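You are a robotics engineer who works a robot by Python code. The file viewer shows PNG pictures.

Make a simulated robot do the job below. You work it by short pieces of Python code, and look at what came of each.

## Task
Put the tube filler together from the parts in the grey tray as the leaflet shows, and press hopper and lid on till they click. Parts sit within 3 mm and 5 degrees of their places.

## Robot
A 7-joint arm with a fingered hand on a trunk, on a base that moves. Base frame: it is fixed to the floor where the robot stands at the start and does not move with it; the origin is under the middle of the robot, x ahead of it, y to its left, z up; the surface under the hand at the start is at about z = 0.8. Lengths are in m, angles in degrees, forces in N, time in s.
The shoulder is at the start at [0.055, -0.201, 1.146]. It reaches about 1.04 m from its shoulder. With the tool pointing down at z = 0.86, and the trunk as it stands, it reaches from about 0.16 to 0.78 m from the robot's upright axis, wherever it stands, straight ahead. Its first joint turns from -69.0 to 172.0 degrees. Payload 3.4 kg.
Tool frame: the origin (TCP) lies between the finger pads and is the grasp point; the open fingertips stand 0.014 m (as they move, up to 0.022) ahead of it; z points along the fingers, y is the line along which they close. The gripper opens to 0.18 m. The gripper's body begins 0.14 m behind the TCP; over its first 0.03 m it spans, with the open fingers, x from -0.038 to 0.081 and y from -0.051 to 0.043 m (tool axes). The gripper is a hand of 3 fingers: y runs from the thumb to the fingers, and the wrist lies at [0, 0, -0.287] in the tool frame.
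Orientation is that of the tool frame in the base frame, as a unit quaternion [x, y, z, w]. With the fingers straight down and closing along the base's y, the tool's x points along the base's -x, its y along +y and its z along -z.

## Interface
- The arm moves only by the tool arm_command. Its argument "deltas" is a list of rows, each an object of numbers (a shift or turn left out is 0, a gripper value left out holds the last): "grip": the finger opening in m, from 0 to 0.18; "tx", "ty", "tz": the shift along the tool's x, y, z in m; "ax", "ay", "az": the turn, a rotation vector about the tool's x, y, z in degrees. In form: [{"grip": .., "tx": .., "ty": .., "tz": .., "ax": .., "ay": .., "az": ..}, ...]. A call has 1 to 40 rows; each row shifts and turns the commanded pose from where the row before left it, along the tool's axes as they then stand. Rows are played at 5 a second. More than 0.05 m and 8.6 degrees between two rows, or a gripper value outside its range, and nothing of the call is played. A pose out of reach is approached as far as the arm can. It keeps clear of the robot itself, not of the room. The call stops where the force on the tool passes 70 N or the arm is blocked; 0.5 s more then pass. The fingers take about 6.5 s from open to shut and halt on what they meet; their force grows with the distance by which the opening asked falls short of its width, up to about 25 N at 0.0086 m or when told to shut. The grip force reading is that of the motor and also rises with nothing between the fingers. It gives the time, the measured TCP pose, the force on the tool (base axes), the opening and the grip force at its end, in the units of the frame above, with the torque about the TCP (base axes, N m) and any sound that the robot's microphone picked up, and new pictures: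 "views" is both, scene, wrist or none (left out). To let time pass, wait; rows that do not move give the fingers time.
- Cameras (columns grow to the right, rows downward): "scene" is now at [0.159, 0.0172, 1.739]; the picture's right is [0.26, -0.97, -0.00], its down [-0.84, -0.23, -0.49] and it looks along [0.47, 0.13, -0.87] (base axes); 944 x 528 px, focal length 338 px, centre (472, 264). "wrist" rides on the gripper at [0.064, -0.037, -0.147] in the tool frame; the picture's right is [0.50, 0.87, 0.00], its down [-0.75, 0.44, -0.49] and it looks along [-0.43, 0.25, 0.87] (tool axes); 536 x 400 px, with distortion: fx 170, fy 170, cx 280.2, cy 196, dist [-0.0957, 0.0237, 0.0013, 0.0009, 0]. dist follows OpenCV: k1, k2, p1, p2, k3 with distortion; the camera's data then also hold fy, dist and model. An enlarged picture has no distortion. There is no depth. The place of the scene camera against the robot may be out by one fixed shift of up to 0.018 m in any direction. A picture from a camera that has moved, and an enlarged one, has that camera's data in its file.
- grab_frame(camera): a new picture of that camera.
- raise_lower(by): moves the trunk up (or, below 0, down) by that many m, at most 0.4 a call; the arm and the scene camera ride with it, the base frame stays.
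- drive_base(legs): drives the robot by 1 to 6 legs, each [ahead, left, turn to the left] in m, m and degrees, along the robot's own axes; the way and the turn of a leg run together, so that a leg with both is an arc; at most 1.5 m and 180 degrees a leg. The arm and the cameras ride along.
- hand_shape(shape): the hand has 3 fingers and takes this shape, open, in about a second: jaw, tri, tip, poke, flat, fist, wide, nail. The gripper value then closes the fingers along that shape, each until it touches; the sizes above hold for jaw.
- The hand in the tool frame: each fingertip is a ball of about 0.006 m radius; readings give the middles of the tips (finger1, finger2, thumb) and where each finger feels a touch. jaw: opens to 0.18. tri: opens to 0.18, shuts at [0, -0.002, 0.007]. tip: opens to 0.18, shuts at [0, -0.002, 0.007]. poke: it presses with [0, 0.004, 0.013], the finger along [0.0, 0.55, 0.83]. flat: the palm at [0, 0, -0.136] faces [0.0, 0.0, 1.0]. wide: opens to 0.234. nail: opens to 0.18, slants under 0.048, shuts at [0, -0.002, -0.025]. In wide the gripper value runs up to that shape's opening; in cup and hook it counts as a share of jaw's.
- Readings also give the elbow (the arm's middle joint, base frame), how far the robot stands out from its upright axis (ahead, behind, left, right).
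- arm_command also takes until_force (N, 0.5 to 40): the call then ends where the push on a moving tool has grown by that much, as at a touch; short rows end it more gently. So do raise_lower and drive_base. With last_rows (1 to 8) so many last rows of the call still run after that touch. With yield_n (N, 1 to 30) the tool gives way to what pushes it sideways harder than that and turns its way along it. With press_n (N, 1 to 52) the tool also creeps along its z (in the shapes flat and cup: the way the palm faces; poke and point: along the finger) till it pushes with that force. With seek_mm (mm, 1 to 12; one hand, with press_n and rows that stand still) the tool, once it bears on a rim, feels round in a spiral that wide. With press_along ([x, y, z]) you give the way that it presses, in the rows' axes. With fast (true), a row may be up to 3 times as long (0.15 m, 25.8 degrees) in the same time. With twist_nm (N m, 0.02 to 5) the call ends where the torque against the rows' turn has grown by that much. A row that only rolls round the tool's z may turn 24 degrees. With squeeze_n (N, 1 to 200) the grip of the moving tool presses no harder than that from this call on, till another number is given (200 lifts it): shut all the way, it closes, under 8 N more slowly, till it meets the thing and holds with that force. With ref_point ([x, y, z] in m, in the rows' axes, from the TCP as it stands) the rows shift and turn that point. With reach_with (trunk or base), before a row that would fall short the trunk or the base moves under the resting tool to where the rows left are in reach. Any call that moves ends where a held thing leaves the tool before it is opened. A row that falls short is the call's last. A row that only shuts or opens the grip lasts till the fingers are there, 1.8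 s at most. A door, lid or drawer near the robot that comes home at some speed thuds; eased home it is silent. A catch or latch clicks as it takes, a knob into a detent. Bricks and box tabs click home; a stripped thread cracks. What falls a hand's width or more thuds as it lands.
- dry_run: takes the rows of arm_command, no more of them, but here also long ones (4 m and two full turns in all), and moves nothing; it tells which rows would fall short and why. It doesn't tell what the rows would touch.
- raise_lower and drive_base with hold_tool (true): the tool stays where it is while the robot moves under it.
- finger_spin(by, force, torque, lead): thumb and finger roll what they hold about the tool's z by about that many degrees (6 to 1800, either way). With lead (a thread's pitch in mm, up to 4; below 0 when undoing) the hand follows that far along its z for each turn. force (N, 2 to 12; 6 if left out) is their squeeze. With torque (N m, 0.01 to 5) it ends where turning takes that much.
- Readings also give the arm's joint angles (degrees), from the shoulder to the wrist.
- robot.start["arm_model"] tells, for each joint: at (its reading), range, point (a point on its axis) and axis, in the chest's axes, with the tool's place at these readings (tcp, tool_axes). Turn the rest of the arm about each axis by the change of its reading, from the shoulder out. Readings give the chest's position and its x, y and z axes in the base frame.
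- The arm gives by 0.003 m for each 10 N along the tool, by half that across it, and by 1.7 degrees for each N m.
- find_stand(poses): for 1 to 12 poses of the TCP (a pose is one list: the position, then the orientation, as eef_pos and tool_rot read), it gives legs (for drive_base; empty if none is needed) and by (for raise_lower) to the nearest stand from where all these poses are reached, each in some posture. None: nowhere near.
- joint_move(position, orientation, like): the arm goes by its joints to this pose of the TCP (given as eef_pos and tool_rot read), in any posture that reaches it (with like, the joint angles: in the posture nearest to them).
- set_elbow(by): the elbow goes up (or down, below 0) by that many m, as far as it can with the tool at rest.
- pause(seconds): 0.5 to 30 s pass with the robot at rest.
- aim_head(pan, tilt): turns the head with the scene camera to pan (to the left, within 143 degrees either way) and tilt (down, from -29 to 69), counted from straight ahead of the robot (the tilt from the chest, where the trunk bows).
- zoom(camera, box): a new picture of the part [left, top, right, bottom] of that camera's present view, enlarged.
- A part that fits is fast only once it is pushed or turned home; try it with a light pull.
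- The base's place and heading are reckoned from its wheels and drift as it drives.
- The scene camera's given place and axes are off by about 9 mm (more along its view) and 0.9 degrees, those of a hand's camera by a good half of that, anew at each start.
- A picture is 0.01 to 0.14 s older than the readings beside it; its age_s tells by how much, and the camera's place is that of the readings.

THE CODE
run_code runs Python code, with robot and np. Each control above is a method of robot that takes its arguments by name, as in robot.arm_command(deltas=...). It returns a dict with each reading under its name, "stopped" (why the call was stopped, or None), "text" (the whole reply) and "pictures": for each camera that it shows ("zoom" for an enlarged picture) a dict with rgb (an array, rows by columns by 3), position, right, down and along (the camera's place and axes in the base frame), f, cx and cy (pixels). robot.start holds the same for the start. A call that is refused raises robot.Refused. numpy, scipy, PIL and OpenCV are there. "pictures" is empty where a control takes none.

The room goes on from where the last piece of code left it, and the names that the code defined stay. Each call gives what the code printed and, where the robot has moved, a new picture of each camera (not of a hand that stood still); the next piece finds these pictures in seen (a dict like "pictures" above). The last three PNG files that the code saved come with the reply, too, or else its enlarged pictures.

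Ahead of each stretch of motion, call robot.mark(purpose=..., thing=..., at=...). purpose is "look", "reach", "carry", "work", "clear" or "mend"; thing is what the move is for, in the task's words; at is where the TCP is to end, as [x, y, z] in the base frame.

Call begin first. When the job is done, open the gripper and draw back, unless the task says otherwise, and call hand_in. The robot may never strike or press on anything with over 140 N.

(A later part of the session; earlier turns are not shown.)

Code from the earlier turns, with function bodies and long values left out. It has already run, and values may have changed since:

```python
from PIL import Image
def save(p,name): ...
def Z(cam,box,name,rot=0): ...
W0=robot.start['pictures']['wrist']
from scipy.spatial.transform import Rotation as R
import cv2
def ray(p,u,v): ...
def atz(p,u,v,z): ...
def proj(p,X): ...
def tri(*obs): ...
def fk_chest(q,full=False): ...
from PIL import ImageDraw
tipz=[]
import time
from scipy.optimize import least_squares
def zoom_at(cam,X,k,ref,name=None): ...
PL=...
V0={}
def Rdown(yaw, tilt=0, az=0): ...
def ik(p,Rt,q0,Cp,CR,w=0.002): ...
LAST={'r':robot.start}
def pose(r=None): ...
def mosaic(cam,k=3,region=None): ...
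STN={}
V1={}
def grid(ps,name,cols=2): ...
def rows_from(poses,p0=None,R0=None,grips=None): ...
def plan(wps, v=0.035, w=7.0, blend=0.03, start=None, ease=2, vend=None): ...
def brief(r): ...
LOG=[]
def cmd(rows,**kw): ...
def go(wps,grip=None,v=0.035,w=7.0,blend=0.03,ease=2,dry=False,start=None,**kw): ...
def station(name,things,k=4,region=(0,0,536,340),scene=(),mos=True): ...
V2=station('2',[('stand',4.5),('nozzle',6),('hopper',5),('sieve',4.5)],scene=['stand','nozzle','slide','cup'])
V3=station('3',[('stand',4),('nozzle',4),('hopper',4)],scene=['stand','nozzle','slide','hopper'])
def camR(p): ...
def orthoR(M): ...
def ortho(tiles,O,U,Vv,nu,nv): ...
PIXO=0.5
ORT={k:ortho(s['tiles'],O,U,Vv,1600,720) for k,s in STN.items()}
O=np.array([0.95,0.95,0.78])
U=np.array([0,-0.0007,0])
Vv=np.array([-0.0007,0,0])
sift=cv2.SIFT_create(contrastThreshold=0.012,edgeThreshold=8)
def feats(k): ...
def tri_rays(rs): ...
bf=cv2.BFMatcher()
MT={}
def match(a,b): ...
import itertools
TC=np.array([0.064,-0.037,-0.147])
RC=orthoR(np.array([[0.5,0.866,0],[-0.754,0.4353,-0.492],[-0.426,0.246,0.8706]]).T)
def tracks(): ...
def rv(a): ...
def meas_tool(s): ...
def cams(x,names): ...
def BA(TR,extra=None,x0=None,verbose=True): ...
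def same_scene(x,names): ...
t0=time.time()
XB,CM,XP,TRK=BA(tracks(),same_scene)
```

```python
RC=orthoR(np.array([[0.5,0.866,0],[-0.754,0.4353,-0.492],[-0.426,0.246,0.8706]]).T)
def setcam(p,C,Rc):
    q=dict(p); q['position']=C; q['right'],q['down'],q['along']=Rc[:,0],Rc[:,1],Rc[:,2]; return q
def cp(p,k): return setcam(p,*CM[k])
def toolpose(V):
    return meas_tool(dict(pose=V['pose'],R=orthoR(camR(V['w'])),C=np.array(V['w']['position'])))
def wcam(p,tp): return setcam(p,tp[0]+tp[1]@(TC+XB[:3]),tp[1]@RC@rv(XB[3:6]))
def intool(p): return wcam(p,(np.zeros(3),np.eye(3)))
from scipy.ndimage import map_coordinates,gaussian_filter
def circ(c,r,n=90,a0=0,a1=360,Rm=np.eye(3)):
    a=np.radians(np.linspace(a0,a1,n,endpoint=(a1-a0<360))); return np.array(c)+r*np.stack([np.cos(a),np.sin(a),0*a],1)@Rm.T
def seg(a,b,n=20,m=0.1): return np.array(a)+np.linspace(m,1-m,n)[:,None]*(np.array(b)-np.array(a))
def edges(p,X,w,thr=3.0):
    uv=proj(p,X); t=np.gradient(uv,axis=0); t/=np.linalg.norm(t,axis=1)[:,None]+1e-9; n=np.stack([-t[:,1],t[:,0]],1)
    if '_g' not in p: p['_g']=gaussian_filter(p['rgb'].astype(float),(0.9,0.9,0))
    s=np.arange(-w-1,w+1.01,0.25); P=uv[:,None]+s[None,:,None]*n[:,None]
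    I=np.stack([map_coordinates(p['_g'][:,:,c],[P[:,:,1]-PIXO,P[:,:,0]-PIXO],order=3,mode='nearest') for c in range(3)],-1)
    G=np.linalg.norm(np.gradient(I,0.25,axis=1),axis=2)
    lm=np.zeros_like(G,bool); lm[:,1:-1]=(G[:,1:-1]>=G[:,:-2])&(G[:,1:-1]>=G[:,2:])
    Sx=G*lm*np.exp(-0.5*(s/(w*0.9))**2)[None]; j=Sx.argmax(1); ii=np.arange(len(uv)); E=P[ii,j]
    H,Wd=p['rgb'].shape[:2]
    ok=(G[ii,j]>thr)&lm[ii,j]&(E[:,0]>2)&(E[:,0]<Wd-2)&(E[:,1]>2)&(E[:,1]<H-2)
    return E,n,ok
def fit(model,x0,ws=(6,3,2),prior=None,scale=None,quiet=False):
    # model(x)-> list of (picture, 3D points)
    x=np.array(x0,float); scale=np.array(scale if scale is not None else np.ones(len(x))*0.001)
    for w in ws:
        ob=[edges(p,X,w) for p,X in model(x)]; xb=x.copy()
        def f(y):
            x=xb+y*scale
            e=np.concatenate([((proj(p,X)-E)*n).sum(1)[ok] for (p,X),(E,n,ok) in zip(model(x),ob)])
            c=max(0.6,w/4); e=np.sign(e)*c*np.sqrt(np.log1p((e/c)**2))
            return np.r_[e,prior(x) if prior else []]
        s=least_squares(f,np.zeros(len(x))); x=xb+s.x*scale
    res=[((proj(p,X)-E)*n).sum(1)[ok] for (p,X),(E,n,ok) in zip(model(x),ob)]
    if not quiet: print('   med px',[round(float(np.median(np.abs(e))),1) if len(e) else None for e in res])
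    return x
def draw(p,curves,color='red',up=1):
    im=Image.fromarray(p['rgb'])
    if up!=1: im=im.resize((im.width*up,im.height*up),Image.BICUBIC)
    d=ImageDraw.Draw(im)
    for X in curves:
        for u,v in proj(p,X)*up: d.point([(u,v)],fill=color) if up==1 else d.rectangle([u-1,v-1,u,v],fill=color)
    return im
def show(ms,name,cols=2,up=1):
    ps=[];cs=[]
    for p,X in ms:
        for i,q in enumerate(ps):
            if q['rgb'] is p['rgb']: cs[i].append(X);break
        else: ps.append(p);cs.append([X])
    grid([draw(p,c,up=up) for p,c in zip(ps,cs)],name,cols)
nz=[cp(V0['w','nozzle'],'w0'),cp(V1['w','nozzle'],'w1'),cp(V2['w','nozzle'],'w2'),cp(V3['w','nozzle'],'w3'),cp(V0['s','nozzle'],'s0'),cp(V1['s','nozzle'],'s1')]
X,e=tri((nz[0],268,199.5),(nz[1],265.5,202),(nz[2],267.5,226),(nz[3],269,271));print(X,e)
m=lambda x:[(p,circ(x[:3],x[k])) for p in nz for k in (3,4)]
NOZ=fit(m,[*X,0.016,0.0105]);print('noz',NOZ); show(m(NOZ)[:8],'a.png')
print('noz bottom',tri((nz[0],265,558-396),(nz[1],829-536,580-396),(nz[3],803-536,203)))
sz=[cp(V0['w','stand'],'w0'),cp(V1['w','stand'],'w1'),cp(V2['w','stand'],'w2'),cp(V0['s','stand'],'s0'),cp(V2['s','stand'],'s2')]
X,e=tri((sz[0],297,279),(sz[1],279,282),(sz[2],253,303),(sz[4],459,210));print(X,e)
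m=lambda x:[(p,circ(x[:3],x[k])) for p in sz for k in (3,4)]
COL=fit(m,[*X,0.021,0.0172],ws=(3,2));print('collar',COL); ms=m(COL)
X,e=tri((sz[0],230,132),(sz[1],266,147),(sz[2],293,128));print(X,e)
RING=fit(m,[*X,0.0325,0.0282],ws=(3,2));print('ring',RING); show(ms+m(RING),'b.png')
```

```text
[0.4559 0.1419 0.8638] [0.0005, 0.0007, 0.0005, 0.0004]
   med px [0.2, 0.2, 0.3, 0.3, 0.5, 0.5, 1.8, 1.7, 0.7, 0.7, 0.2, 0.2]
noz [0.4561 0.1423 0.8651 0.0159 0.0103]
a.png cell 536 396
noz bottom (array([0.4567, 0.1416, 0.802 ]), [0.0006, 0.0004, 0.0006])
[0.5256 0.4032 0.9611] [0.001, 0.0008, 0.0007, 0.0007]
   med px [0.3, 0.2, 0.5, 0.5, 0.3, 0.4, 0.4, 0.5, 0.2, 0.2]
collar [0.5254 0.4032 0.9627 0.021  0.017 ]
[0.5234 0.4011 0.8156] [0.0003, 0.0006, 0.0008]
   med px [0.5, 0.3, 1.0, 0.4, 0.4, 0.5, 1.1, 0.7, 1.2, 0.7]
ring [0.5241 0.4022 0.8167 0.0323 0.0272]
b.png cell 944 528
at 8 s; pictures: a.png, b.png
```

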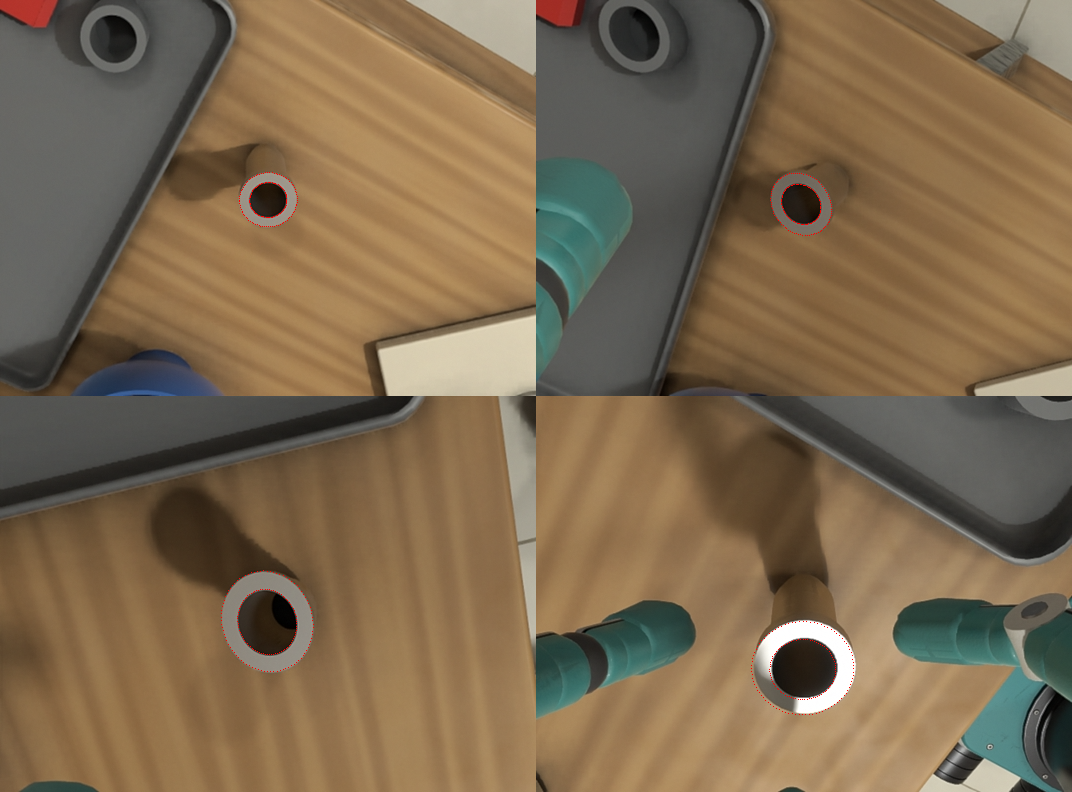

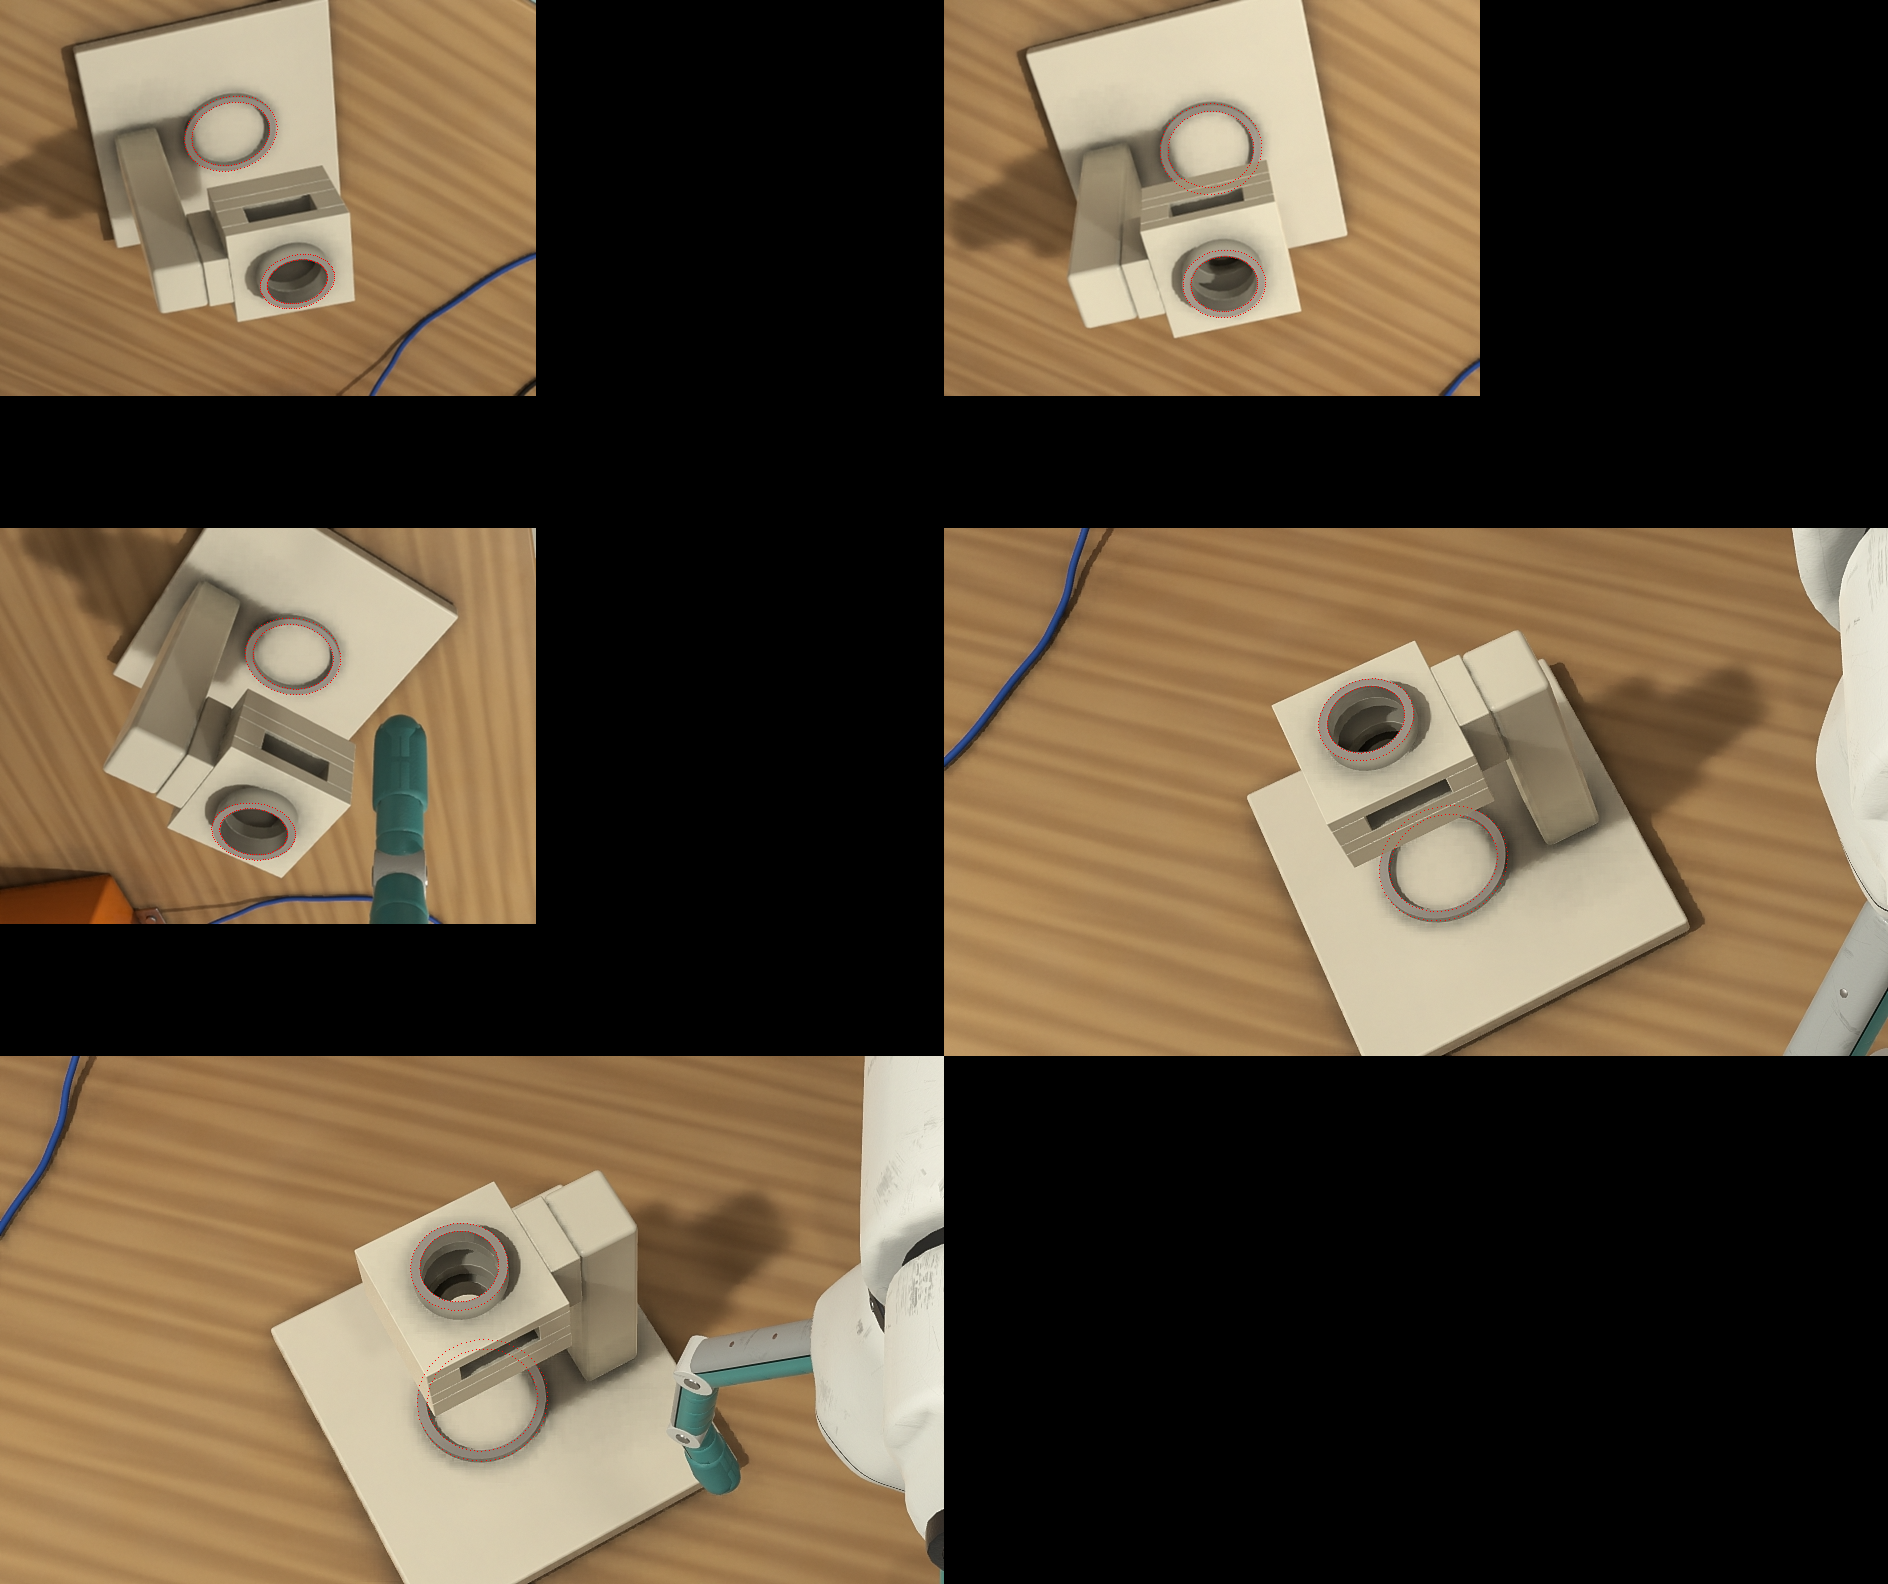

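```python
def ball(p,X,r=0.006,n=40):
    d=np.array(X)-p['position']; d/=np.linalg.norm(d); a=np.cross(d,[0.3,0.5,0.1]); a/=np.linalg.norm(a)
    return circ(X,r,n,Rm=np.stack([a,np.cross(d,a),d],1))
tp=toolpose(V3); tips=np.array(LAST['r']['fingertips'])
ms=[]
for t in tips:
    p=zoom_at('wrist',tp[0]+tp[1]@t,6,V3['w']); p=intool(p); ms.append((p,ball(p,t)))
TIP60=ms
for p,t in zip(tipz,robot.start['fingertips']):
    p=intool(p); ms.append((p,ball(p,t)))
show(ms,'a.png',3)
p=cp(V3['s','nozzle'],'s3'); show([(p,ball(p,tp[0]+tp[1]@t)) for t in tips],'b.png',1,2)
```

```text
a.png cell 536 396
b.png cell 1888 1056
at 8 s; pictures: a.png, b.png
```

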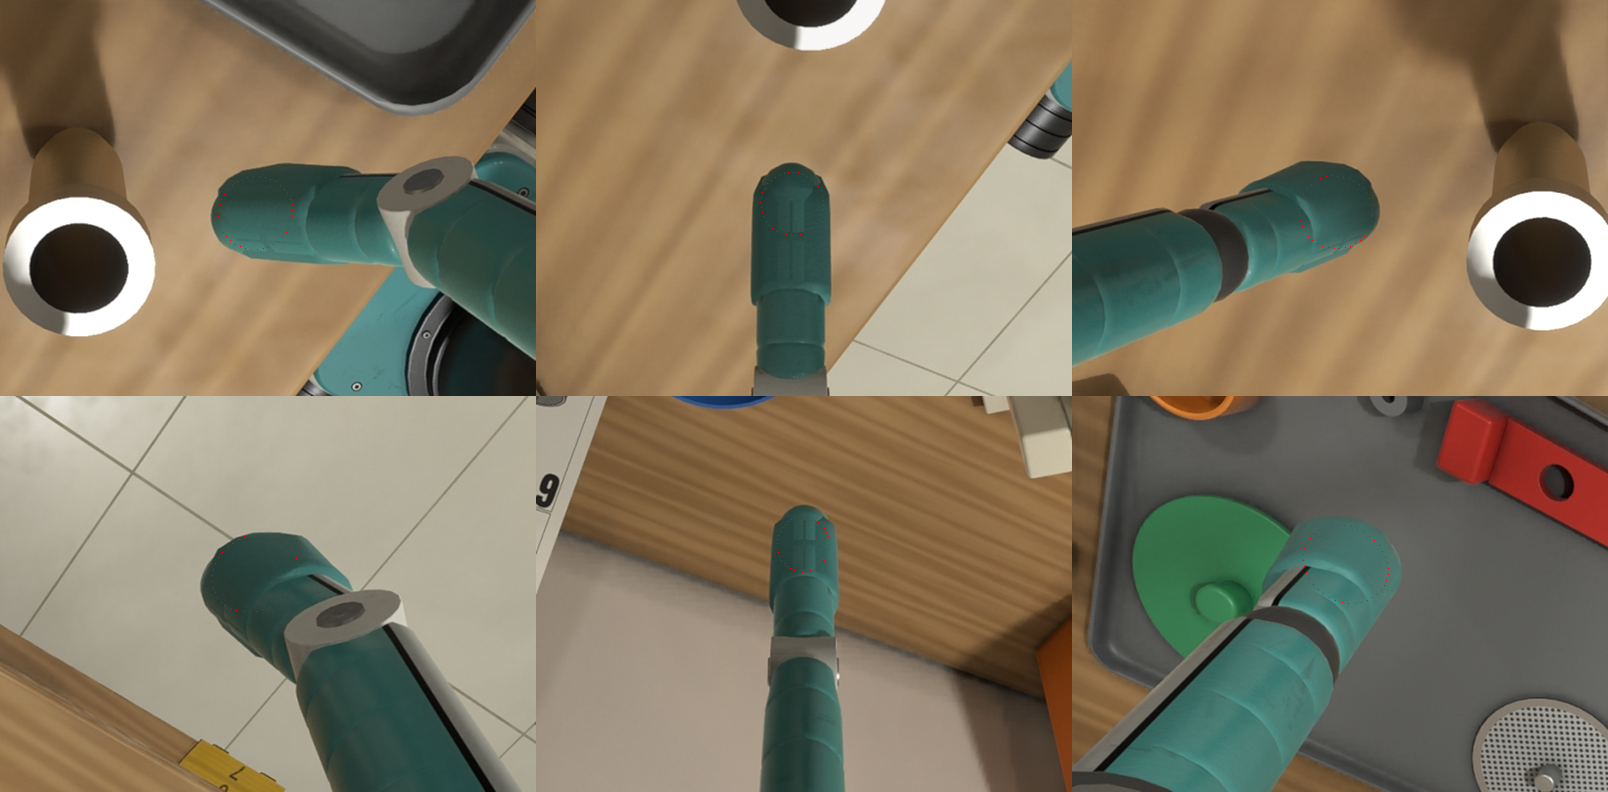

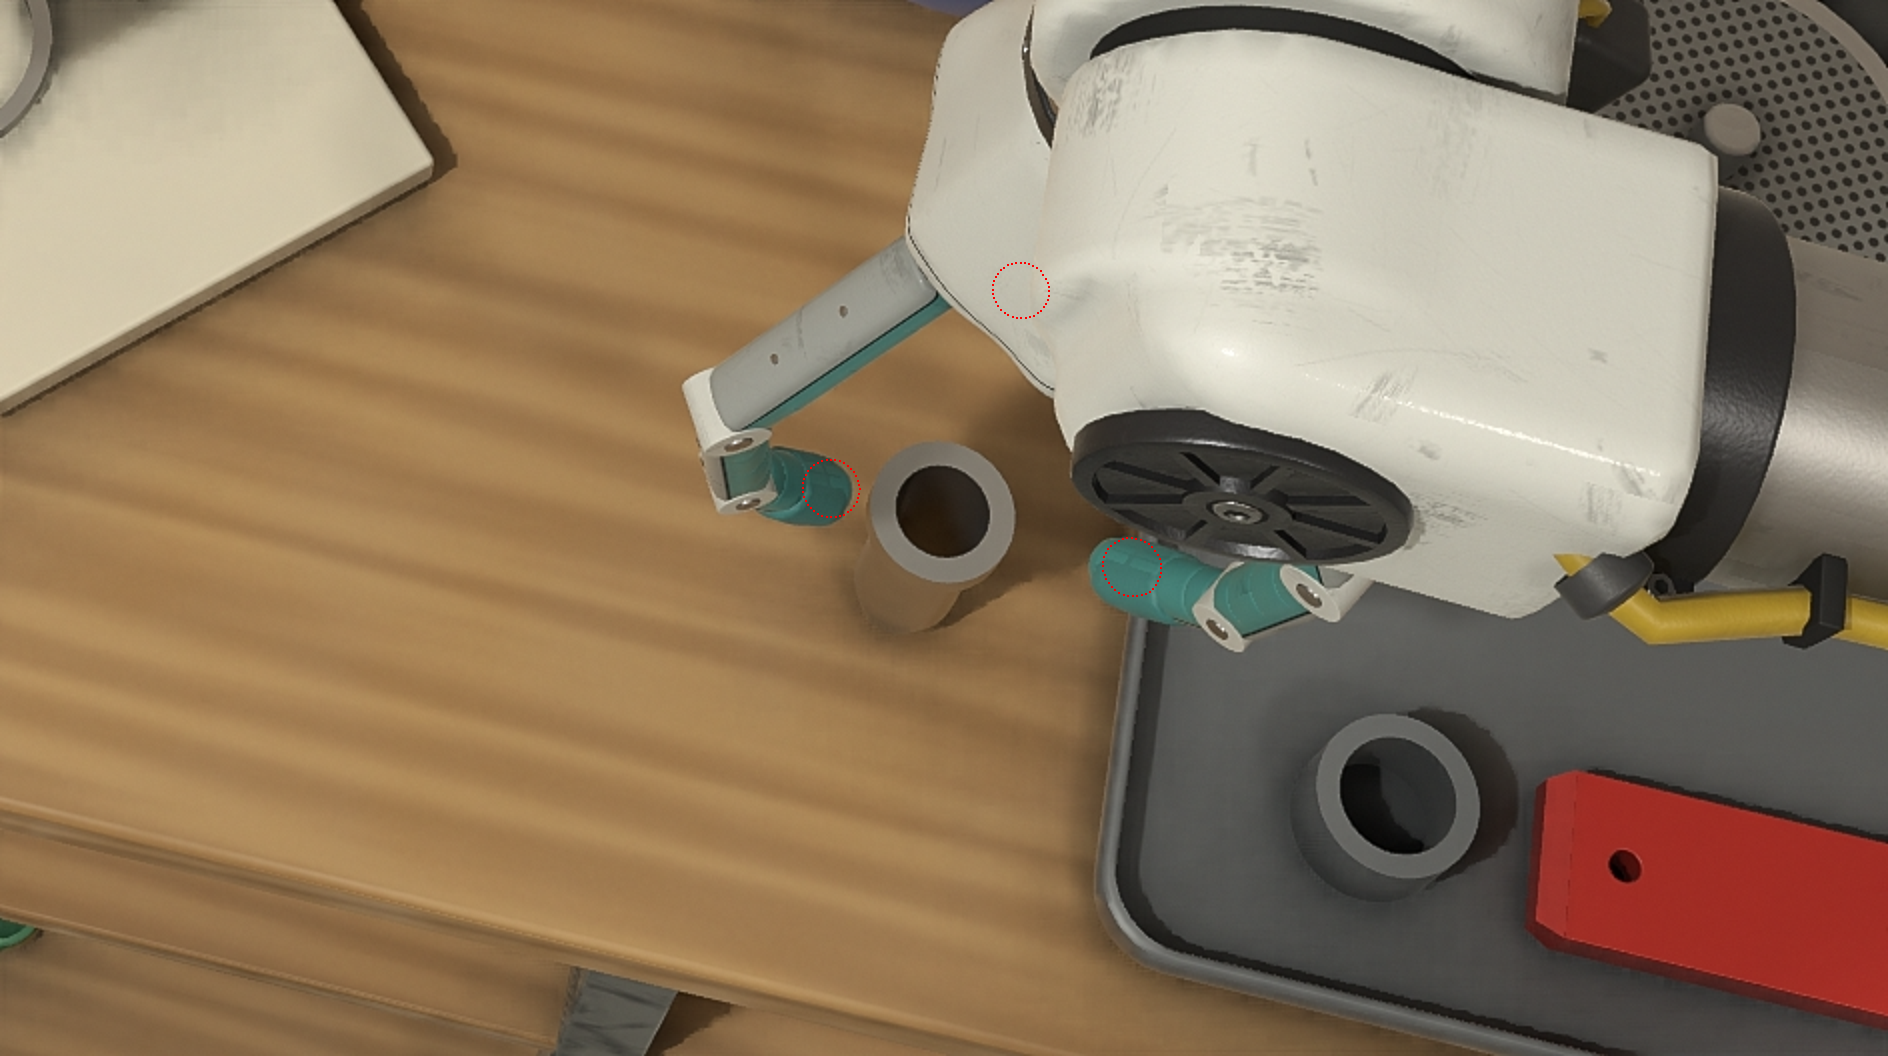

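```python
t0=time.time()
for k in range(2):
    d=robot.dry_run(deltas=[dict(tx=0)]); print(d['text'],list(d.keys()))
print(time.time()-t0)
print(tp[0]+tips@tp[1].T); print(tp[0])
def fk_base(r):
    a,b=fk_chest(np.array(r['joint angles'])); C=np.array(r['chest axes']).T; return np.array(r['chest position'])+C@a,C@b
for r_ in [robot.start]+LOG: 
    a,b=fk_base(r_); print(a-np.array(r_['eef_pos']),np.degrees(R.from_matrix(b@pose(r_)[1].T).as_rotvec()))
```

```text
every row is in reach
fingertips at the last pose, as now bent (base frame): [[0.444, 0.106, 0.898], [0.444, 0.17, 0.898], [0.498, 0.138, 0.898]] ['stopped', 'text', 'every row is in reach', 'fingertips at the last pose, as now bent (base frame)', 'pictures']
every row is in reach
fingertips at the last pose, as now bent (base frame): [[0.444, 0.106, 0.898], [0.444, 0.17, 0.898], [0.498, 0.138, 0.898]] ['stopped', 'text', 'every row is in reach', 'fingertips at the last pose, as now bent (base frame)', 'pictures']
0.08082985877990723
[[0.444  0.1051 0.898 ]
 [0.4439 0.1698 0.8988]
 [0.4984 0.1379 0.8978]]
[0.4624 0.1378 0.9049]
[-0.0038  0.0034  0.0021] [-0.2715 -0.2552 -0.0231]
[-0.0037  0.0014  0.0012] [-0.1351 -0.2054  0.0512]
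[-0.002   0.0004  0.0038] [-0.1021 -0.077   0.0139]
at 8 s; pictures: scene, wrist
```

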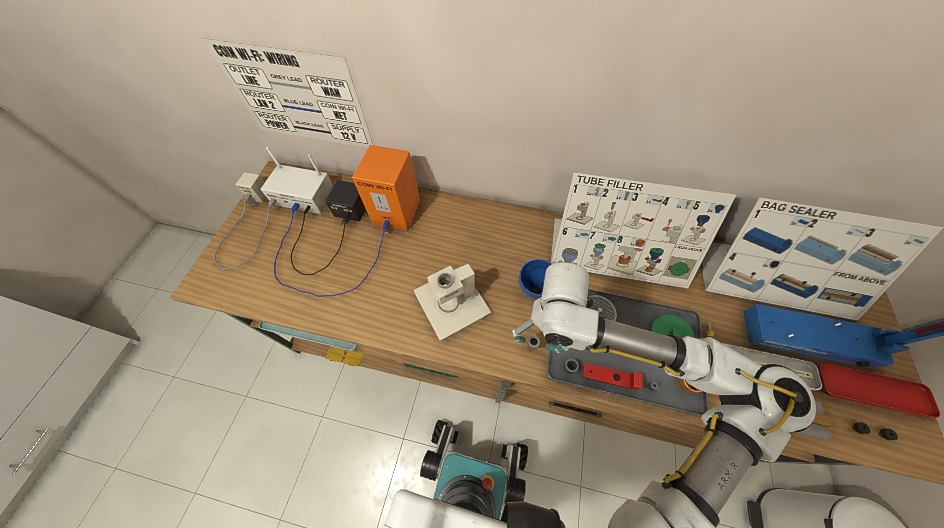

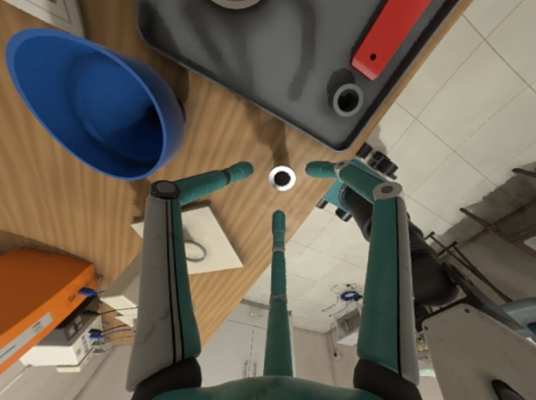

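```python
KEY='fingertips at the last pose, as now bent (base frame)'
def cmdpose():
    # where rows will start from, taken from dry runs
    tips=np.array(LAST['r']['fingertips']).mean(0); A=[];B=[]
    for t in ([0,0,0],[.2,0,0],[-.2,0,0],[0,.2,0],[0,-.2,0],[0,0,-.2],[0.0503,0.0503,-0.0503],[-0.0503,-0.0503,0.0503]):
        d=robot.dry_run(deltas=[dict(tx=t[0],ty=t[1],tz=t[2])])
        if KEY in d: A.append(t);B.append(np.mean(d[KEY],0))
    A=np.array(A,float);B=np.array(B); Rm=orthoR((B-B.mean(0)).T@(A-A.mean(0)))
    return B.mean(0)-Rm@(A.mean(0)+tips),Rm
c=cmdpose(); print(c[0],np.degrees(R.from_matrix(c[1]@Rdown(90).T).as_rotvec()))
assert np.linalg.norm(c[0]-pose()[0])<0.003 and np.degrees(R.from_matrix(c[1]@pose()[1].T).magnitude())<1
def mv(wps,**kw):
    c=cmdpose(); d=np.linalg.norm(c[0]-pose()[0]); a=np.degrees(R.from_matrix(c[1]@pose()[1].T).magnitude())
    if d>0.002 or a>0.7: print('  (cmd-meas',((c[0]-pose()[0])*1e3).round(1),round(a,2),')')
    assert d<0.025 and a<4
    return go(wps,start=c,**kw)
robot.mark(purpose='reach',thing='nozzle',at=[0.456,0.142,0.861])
r=mv([([0.4561,0.1421,0.885],Rdown(90)),([0.4561,0.1421,0.861],Rdown(90))],grip=0.046,v=0.012,blend=0.01,ease=1)
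V4=station('4',[('nozzle',4)],scene=['nozzle'],mos=False)
tp=toolpose(V4); p=intool(zoom_at('wrist',NOZ[:3],4,V4['w']))
m=lambda x:[(p,circ(x[:3],NOZ[k])) for k in (3,4)]
x0=tp[1].T@(NOZ[:3]-tp[0]); x=fit(m,x0,ws=(10,5,2)); print(x0,x)
show(m(x)+[(p,ball(p,t)) for t in r['fingertips']],'a.png',1,2)
```

```text
[0.4622 0.1381 0.9049] [ 0.2502 -0.2493 -0.0114]
stopped: None | t 9.0 pos [0.4555, 0.1409, 0.8606] q [-0.706, 0.708, 0.0, 0.001] F [0.1, 0.7, 0.1] M [-0.03, -0.03, 0.02] gap 0.0453 ff 0.1
  tips [[0.0253, 0.0154, 0.0068], [-0.0255, 0.0147, 0.0074], [-0.0005, -0.0299, 0.0063]] j [92.1, 40.5, -84.4, 133.0, 89.0, -94.4, -87.5]
  > joints allow a turn about the tool's z of: [260.0, -80.0]
  err mm [-0.6 -1.2 -0.4] deg [ 0.08 -0.08 -0.16]
   med px [0.3, None]
[-0.0012 -0.0008 -0.0041] [ 0.0032 -0.0017 -0.0084]
a.png cell 1072 792
at 9 s; pictures: scene, wrist, a.png
```

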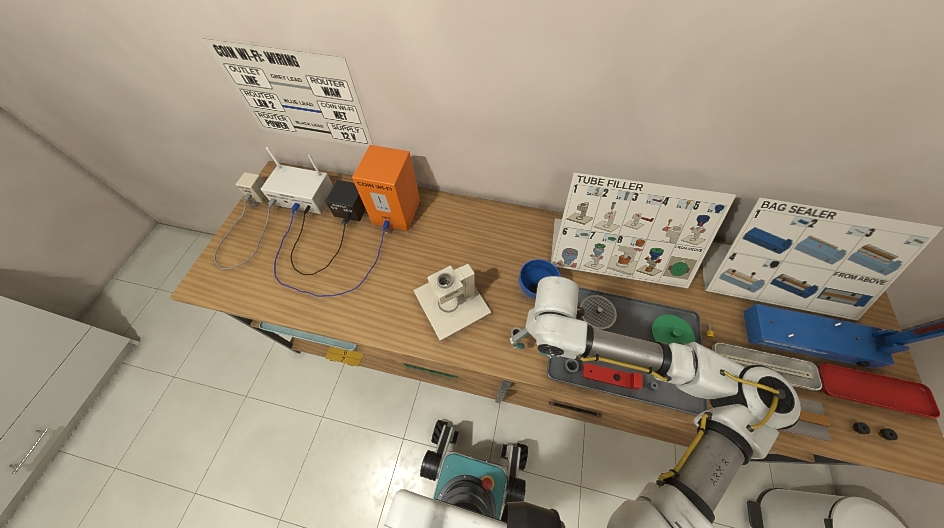

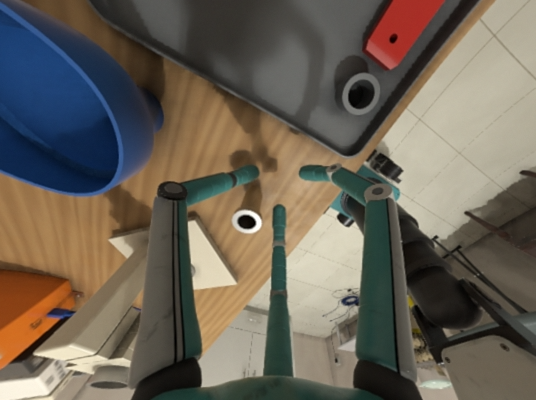

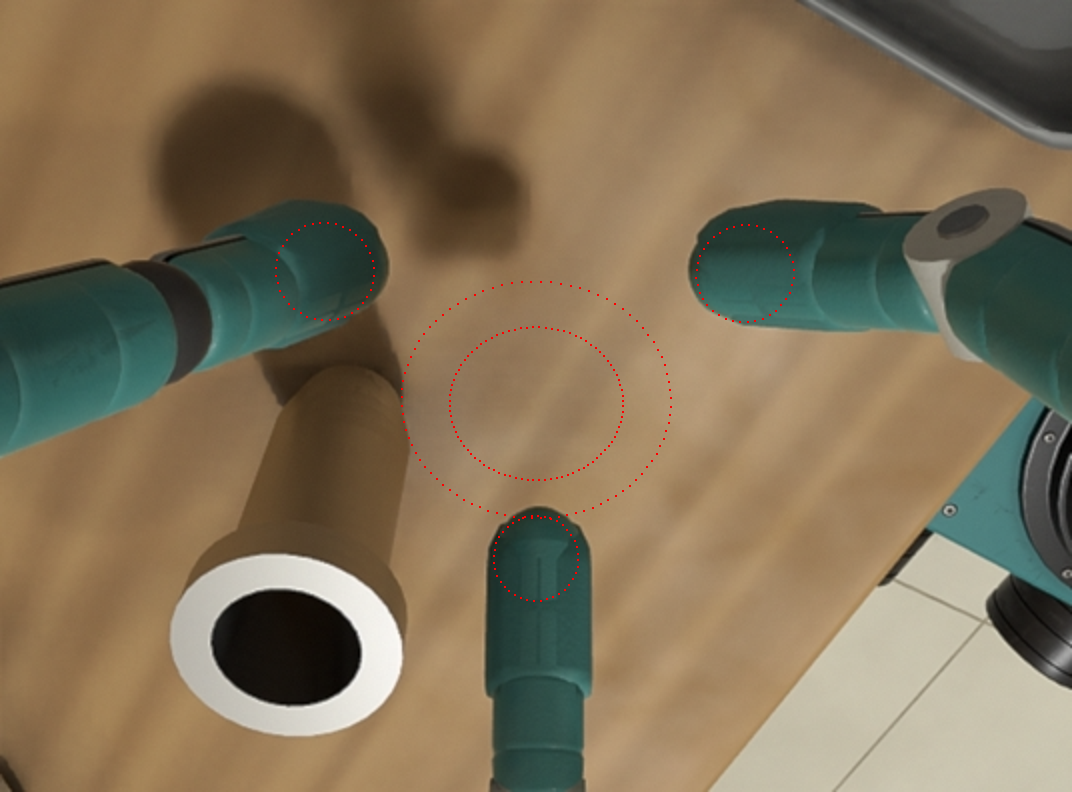

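```python
w=robot.grab_frame(camera='wrist')['pictures']['wrist']
X=atz(wcam(w,tp),247,222,NOZ[2]); print(X)
pw=wcam(zoom_at('wrist',X,4,w),tp); ps=cp(zoom_at('scene',X,6,V4['s']),'s3')
m=lambda x:[(pw,circ([x[0],x[1],x[2]],NOZ[k])) for k in (3,4)]
x=fit(m,X,ws=(10,5,2)); print(x, tp[1].T@(x-tp[0])); NOZ2=x
show(m(x)+[(pw,circ([x[0],x[1],0.798],0.0105)),(pw,circ([x[0],x[1],x[2]-0.008],0.016)),(ps,circ(x,0.016))],'a.png',2)
a=V3['s']['rgb'].astype(int);b=V4['s']['rgb'].astype(int)
Image.fromarray(np.clip(np.abs(a-b)*3,0,255).astype(np.uint8)).save('b.png')
```

```text
[0.4667 0.1892 0.8651]
   med px [0.0, 0.0]
[0.4665 0.1908 0.8639] [-0.0497 -0.011  -0.0028]
a.png cell 944 528
at 9 s; pictures: a.png, b.png
```

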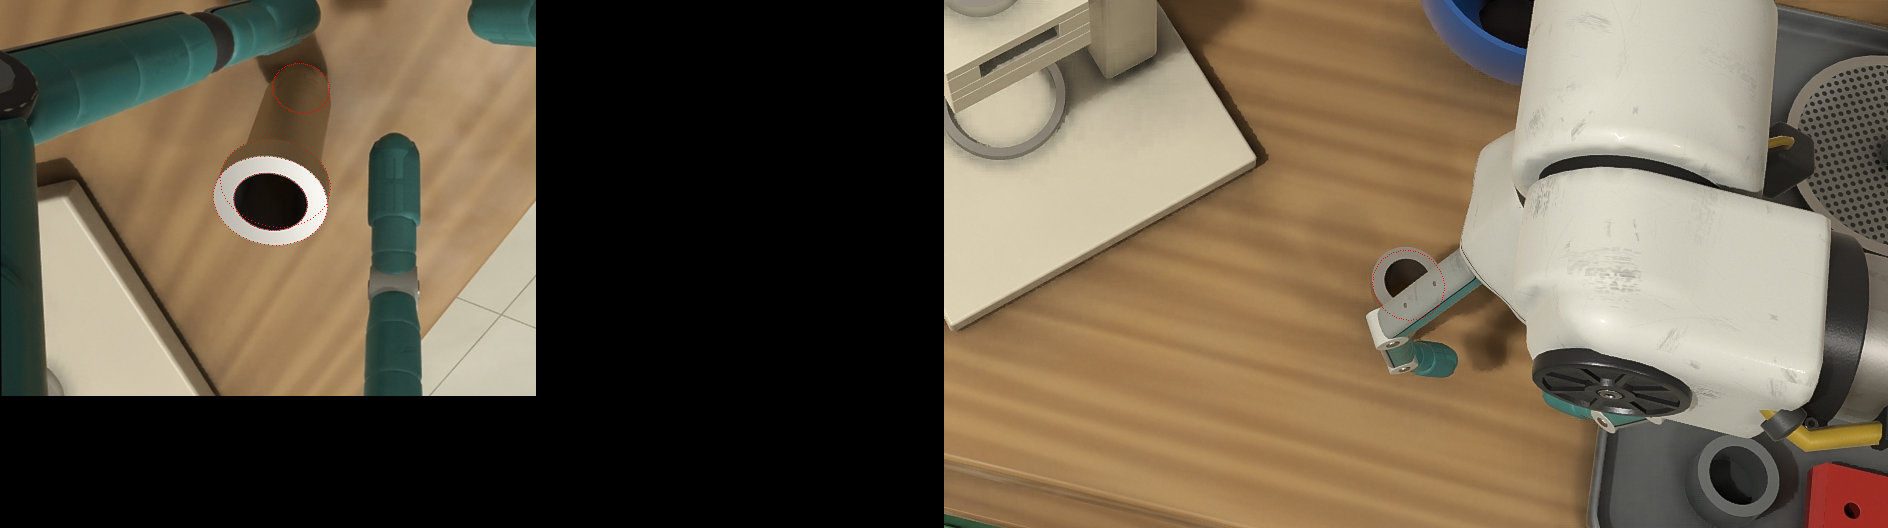

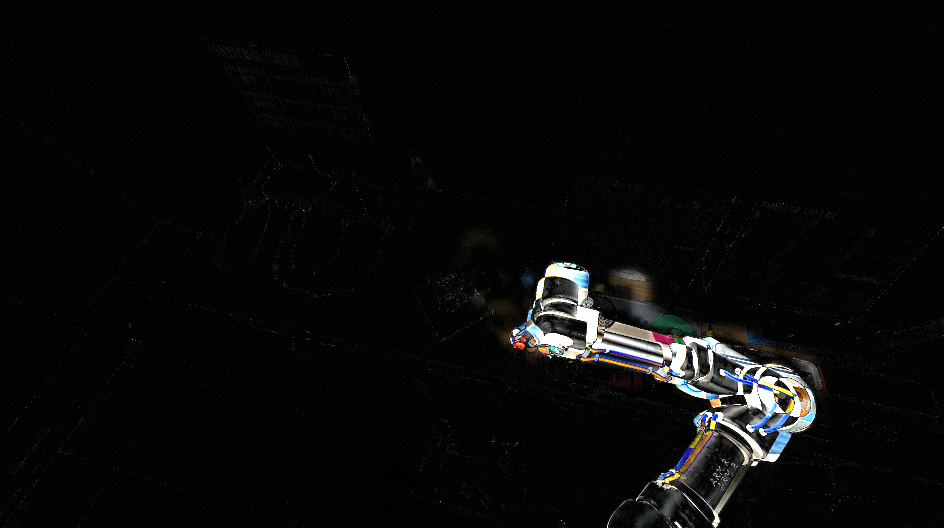

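```python
robot.mark(purpose='mend',thing='nozzle',at=[0.467,0.191,0.867])
Y=Rdown(90)
r=mv([([0.456,0.142,0.893],Y),([0.4667,0.191,0.893],Y),([0.4667,0.191,0.867],Y)],grip=0.048,v=0.014,blend=0.008,ease=1)
PL['nozzle']=NOZ2
V5=station('5',[('nozzle',4)],scene=[],mos=False)
tp=toolpose(V5); p=intool(V5['w','nozzle'])
m=lambda x:[(p,circ(x[:3],NOZ[k])) for k in (3,4)]
x0=tp[1].T@(NOZ2-tp[0]); x=fit(m,x0,ws=(10,5,2)); print(x0,x)
show(m(x)+[(p,ball(p,t)) for t in r['fingertips']],'a.png',1,2)
```

```text
stopped: None | t 11.6 pos [0.4673, 0.1921, 0.866] q [-0.706, 0.708, 0.0, 0.001] F [1.1, -0.8, -0.3] M [0.03, 0.01, -0.01] gap 0.0468 ff 0.0
  tips [[0.0261, 0.0153, 0.0074], [-0.0263, 0.0154, 0.0073], [-0.0005, -0.0299, 0.0063]] j [93.5, 32.5, -84.9, 127.9, 89.7, -94.5, -84.5]
  > joints allow a turn about the tool's z of: [260.0, -80.0]
  err mm [ 0.6  1.1 -1. ] deg [ 0.08 -0.08 -0.16]
   med px [0.0, 0.0]
[0.0008 0.0007 0.0023] [ 0.0001 -0.0006  0.0019]
a.png cell 1072 792
at 12 s; pictures: scene, wrist, a.png
```

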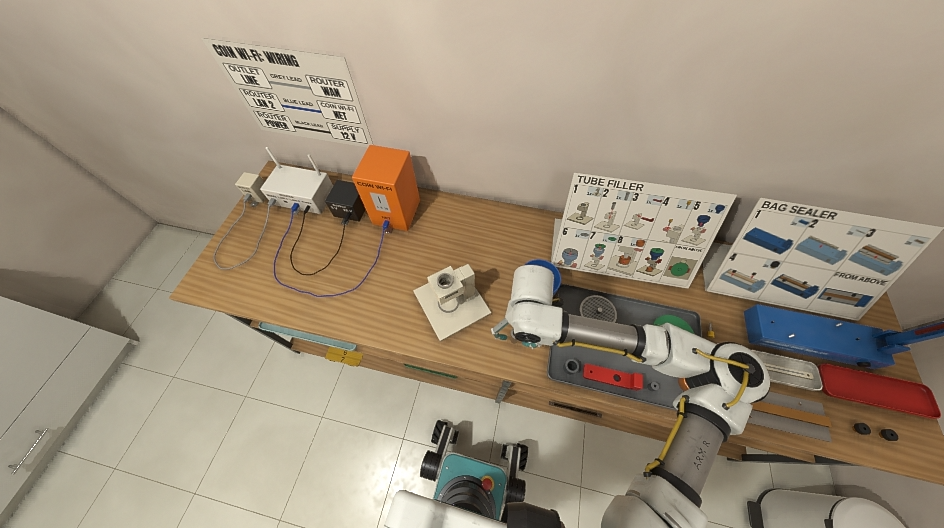

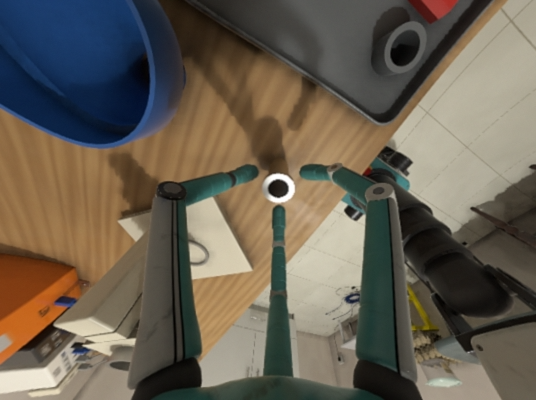

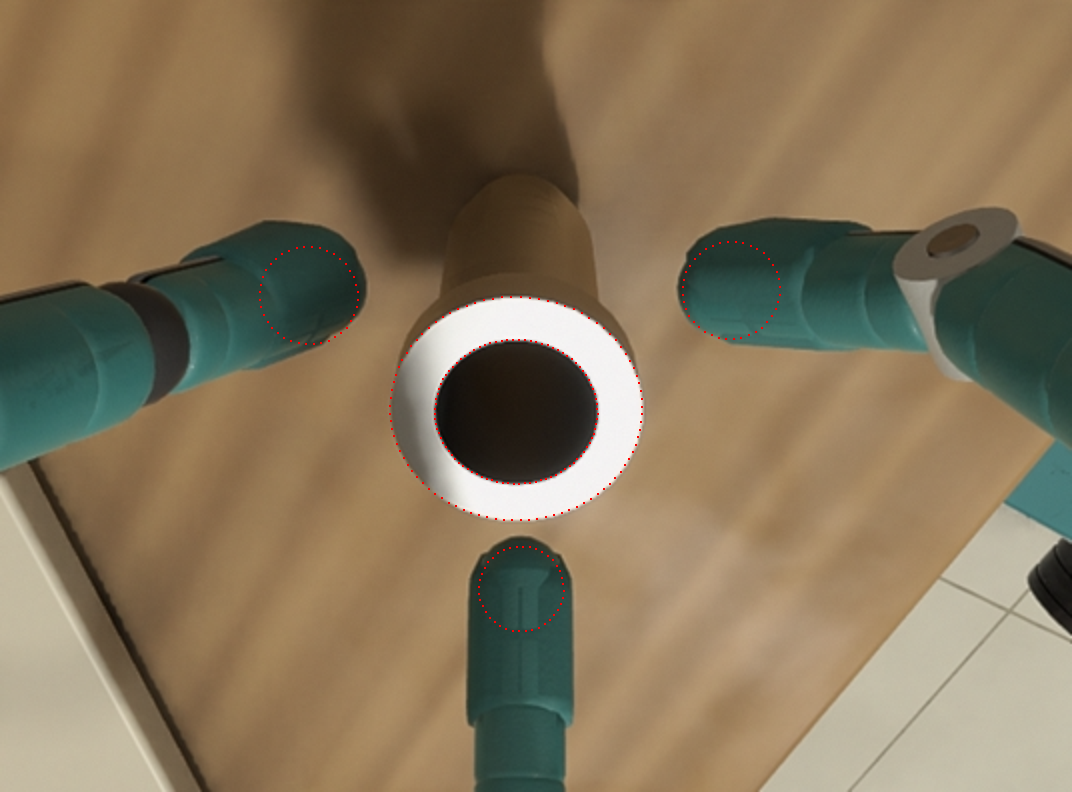

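```python
robot.mark(purpose='reach',thing='nozzle',at=[0.467,0.191,0.867])
r=cmd([dict(grip=0.0)],squeeze_n=8)
def wz(Xt,k=4):
    # enlarged wrist picture round a point in the tool frame, camera given in the tool frame
    return intool(zoom_at('wrist',np.array(Xt,float),k,intool(W0)))
p=wz([0,0,0.01],5)
m=lambda x:[(p,circ(x[:3],NOZ[k])) for k in (3,4)]
x=fit(m,x,ws=(10,5,2)); print(x)
show(m(x)+[(p,ball(p,t)) for t in r['fingertips']]+[(p,circ(x+[0,0,0.066],0.0105))],'a.png',1,2)
```

```text
stopped: None | t 12.8 pos [0.4673, 0.192, 0.8658] q [-0.706, 0.708, 0.0, 0.001] F [0.2, 0.4, 0.2] M [0.0, 0.02, 0.01] gap 0.0258 ff 7.8
  tips [[0.0147, 0.0085, 0.0064], [-0.013, 0.008, 0.0059], [-0.0004, -0.0177, 0.0063]] j [93.5, 32.5, -84.9, 127.9, 89.6, -94.5, -84.5]
  > mean force: [0.06, 0.09, -0.11]
  > touch: [[0.0116, 0.0057, 0.0035], [-0.0097, 0.0064, 0.0035], [-0.0009, -0.0138, 0.0026]]
  > joints allow a turn about the tool's z of: [260.0, -80.0]
   med px [0.7, 1.4]
[-0.0018  0.0012  0.0076]
a.png cell 1072 792
at 13 s; pictures: scene, wrist, a.png
```

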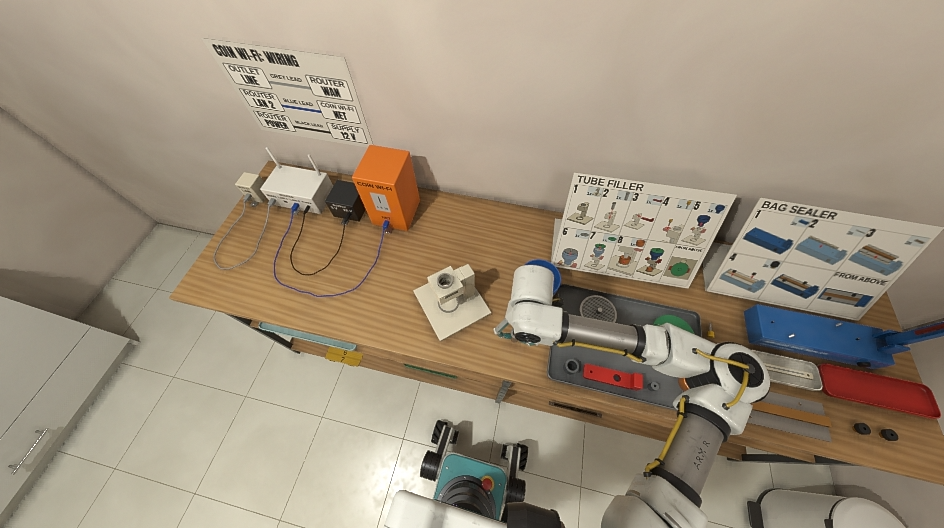

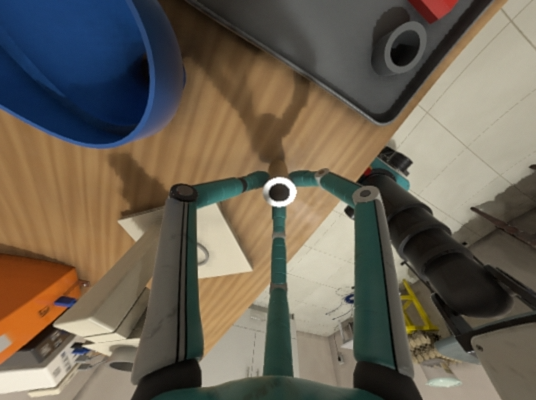

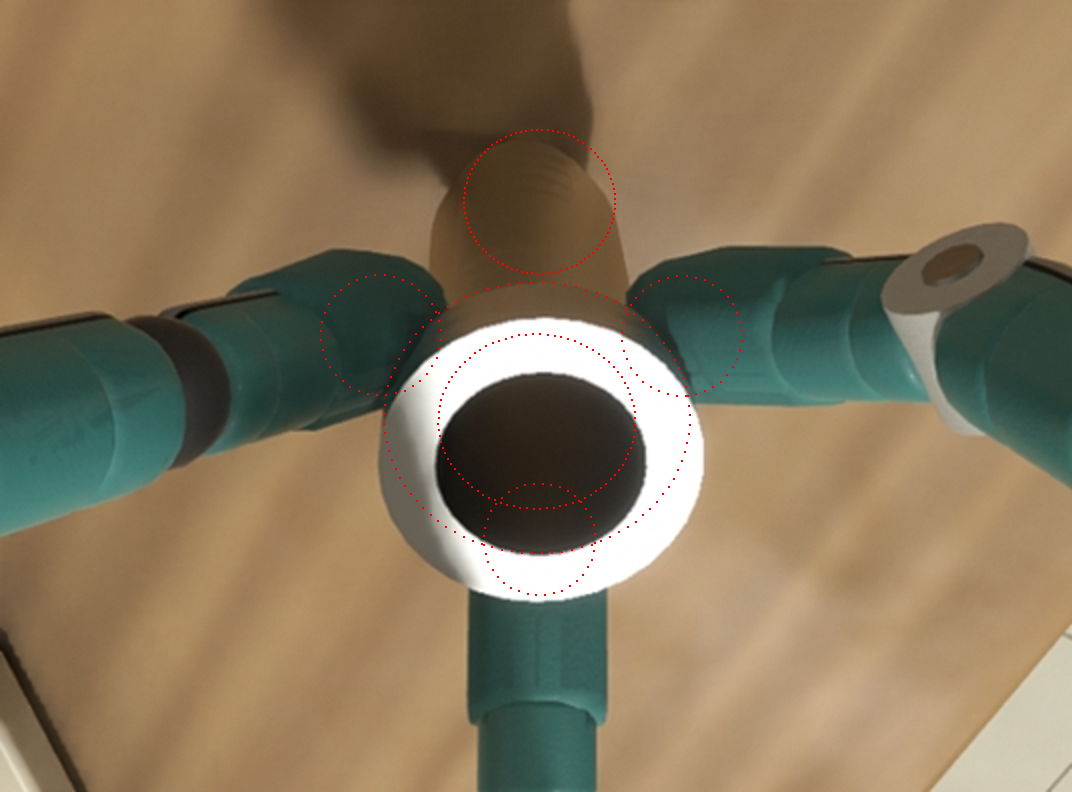

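```python
x=fit(m,atz(p,270.5,231,-0.005),ws=(8,4,2)); print('top in tool',x); NT=x
robot.mark(purpose='carry',thing='nozzle',at=[0.5254,0.4032,0.98])
r=mv([([0.467,0.195,0.96],Y),([0.49,0.29,1.06],Y),([0.5254,0.4032,1.055],Y),([0.5254,0.4032,1.037],Y)],v=0.03,blend=0.04)
PL['collar']=COL[:3]
V6=station('6',[('collar',4)],scene=['collar'])
tp=toolpose(V6); p=intool(V6['w','collar'])
m=lambda x:[(p,circ(x[:3],NOZ[k])) for k in (3,4)]
NT=fit(m,NT,ws=(8,4,2)); print(NT)
ct=tp[1].T@(COL[:3]-tp[0]); print('collar in tool',ct)
ps=cp(V6['s','collar'],'s3')
show(m(NT)+[(p,circ(NT+[0,0,0.066],0.009)),(p,circ(ct,0.021)),(p,circ(ct,0.017))],'a.png',1,2)
show([(ps,circ(COL[:3],0.021)),(ps,circ(tp[0]+tp[1]@NT,0.016)),(ps,circ(tp[0]+tp[1]@(NT+[0,0,0.066]),0.009))],'b.png',1,2)
```

```text
med px [0.6, 0.5]
top in tool [-0.0005  0.0009 -0.0037]
  (cmd-meas [-1.1 -0.9  1.5] 0.25 )
stopped: None | t 16.3 pos [0.5267, 0.4041, 1.0365] q [-0.706, 0.708, 0.0, 0.001] F [0.3, 0.0, -0.8] M [0.02, -0.03, 0.02] gap 0.0257 ff 8.4
  tips [[0.0147, 0.0085, 0.0064], [-0.0135, 0.0063, 0.006], [-0.0004, -0.0177, 0.0063]] j [114.1, -1.6, -82.2, 85.4, 106.7, -98.3, -90.4]
  > touch: [[0.0117, 0.0065, 0.004], [-0.0106, 0.0068, 0.0044], [-0.0003, -0.0149, 0.0034]]
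  > joints allow a turn about the tool's z of: [290.0, -80.0]
  err mm [ 1.3  0.9 -0.5] deg [ 0.08 -0.08 -0.16]
   med px [0.5, 0.3]
[-0.0008  0.0011 -0.0037]
collar in tool [0.0014 0.0003 0.0739]
a.png cell 1072 792
b.png cell 1888 1056
at 16 s; pictures: scene, wrist, a.png, b.png
```

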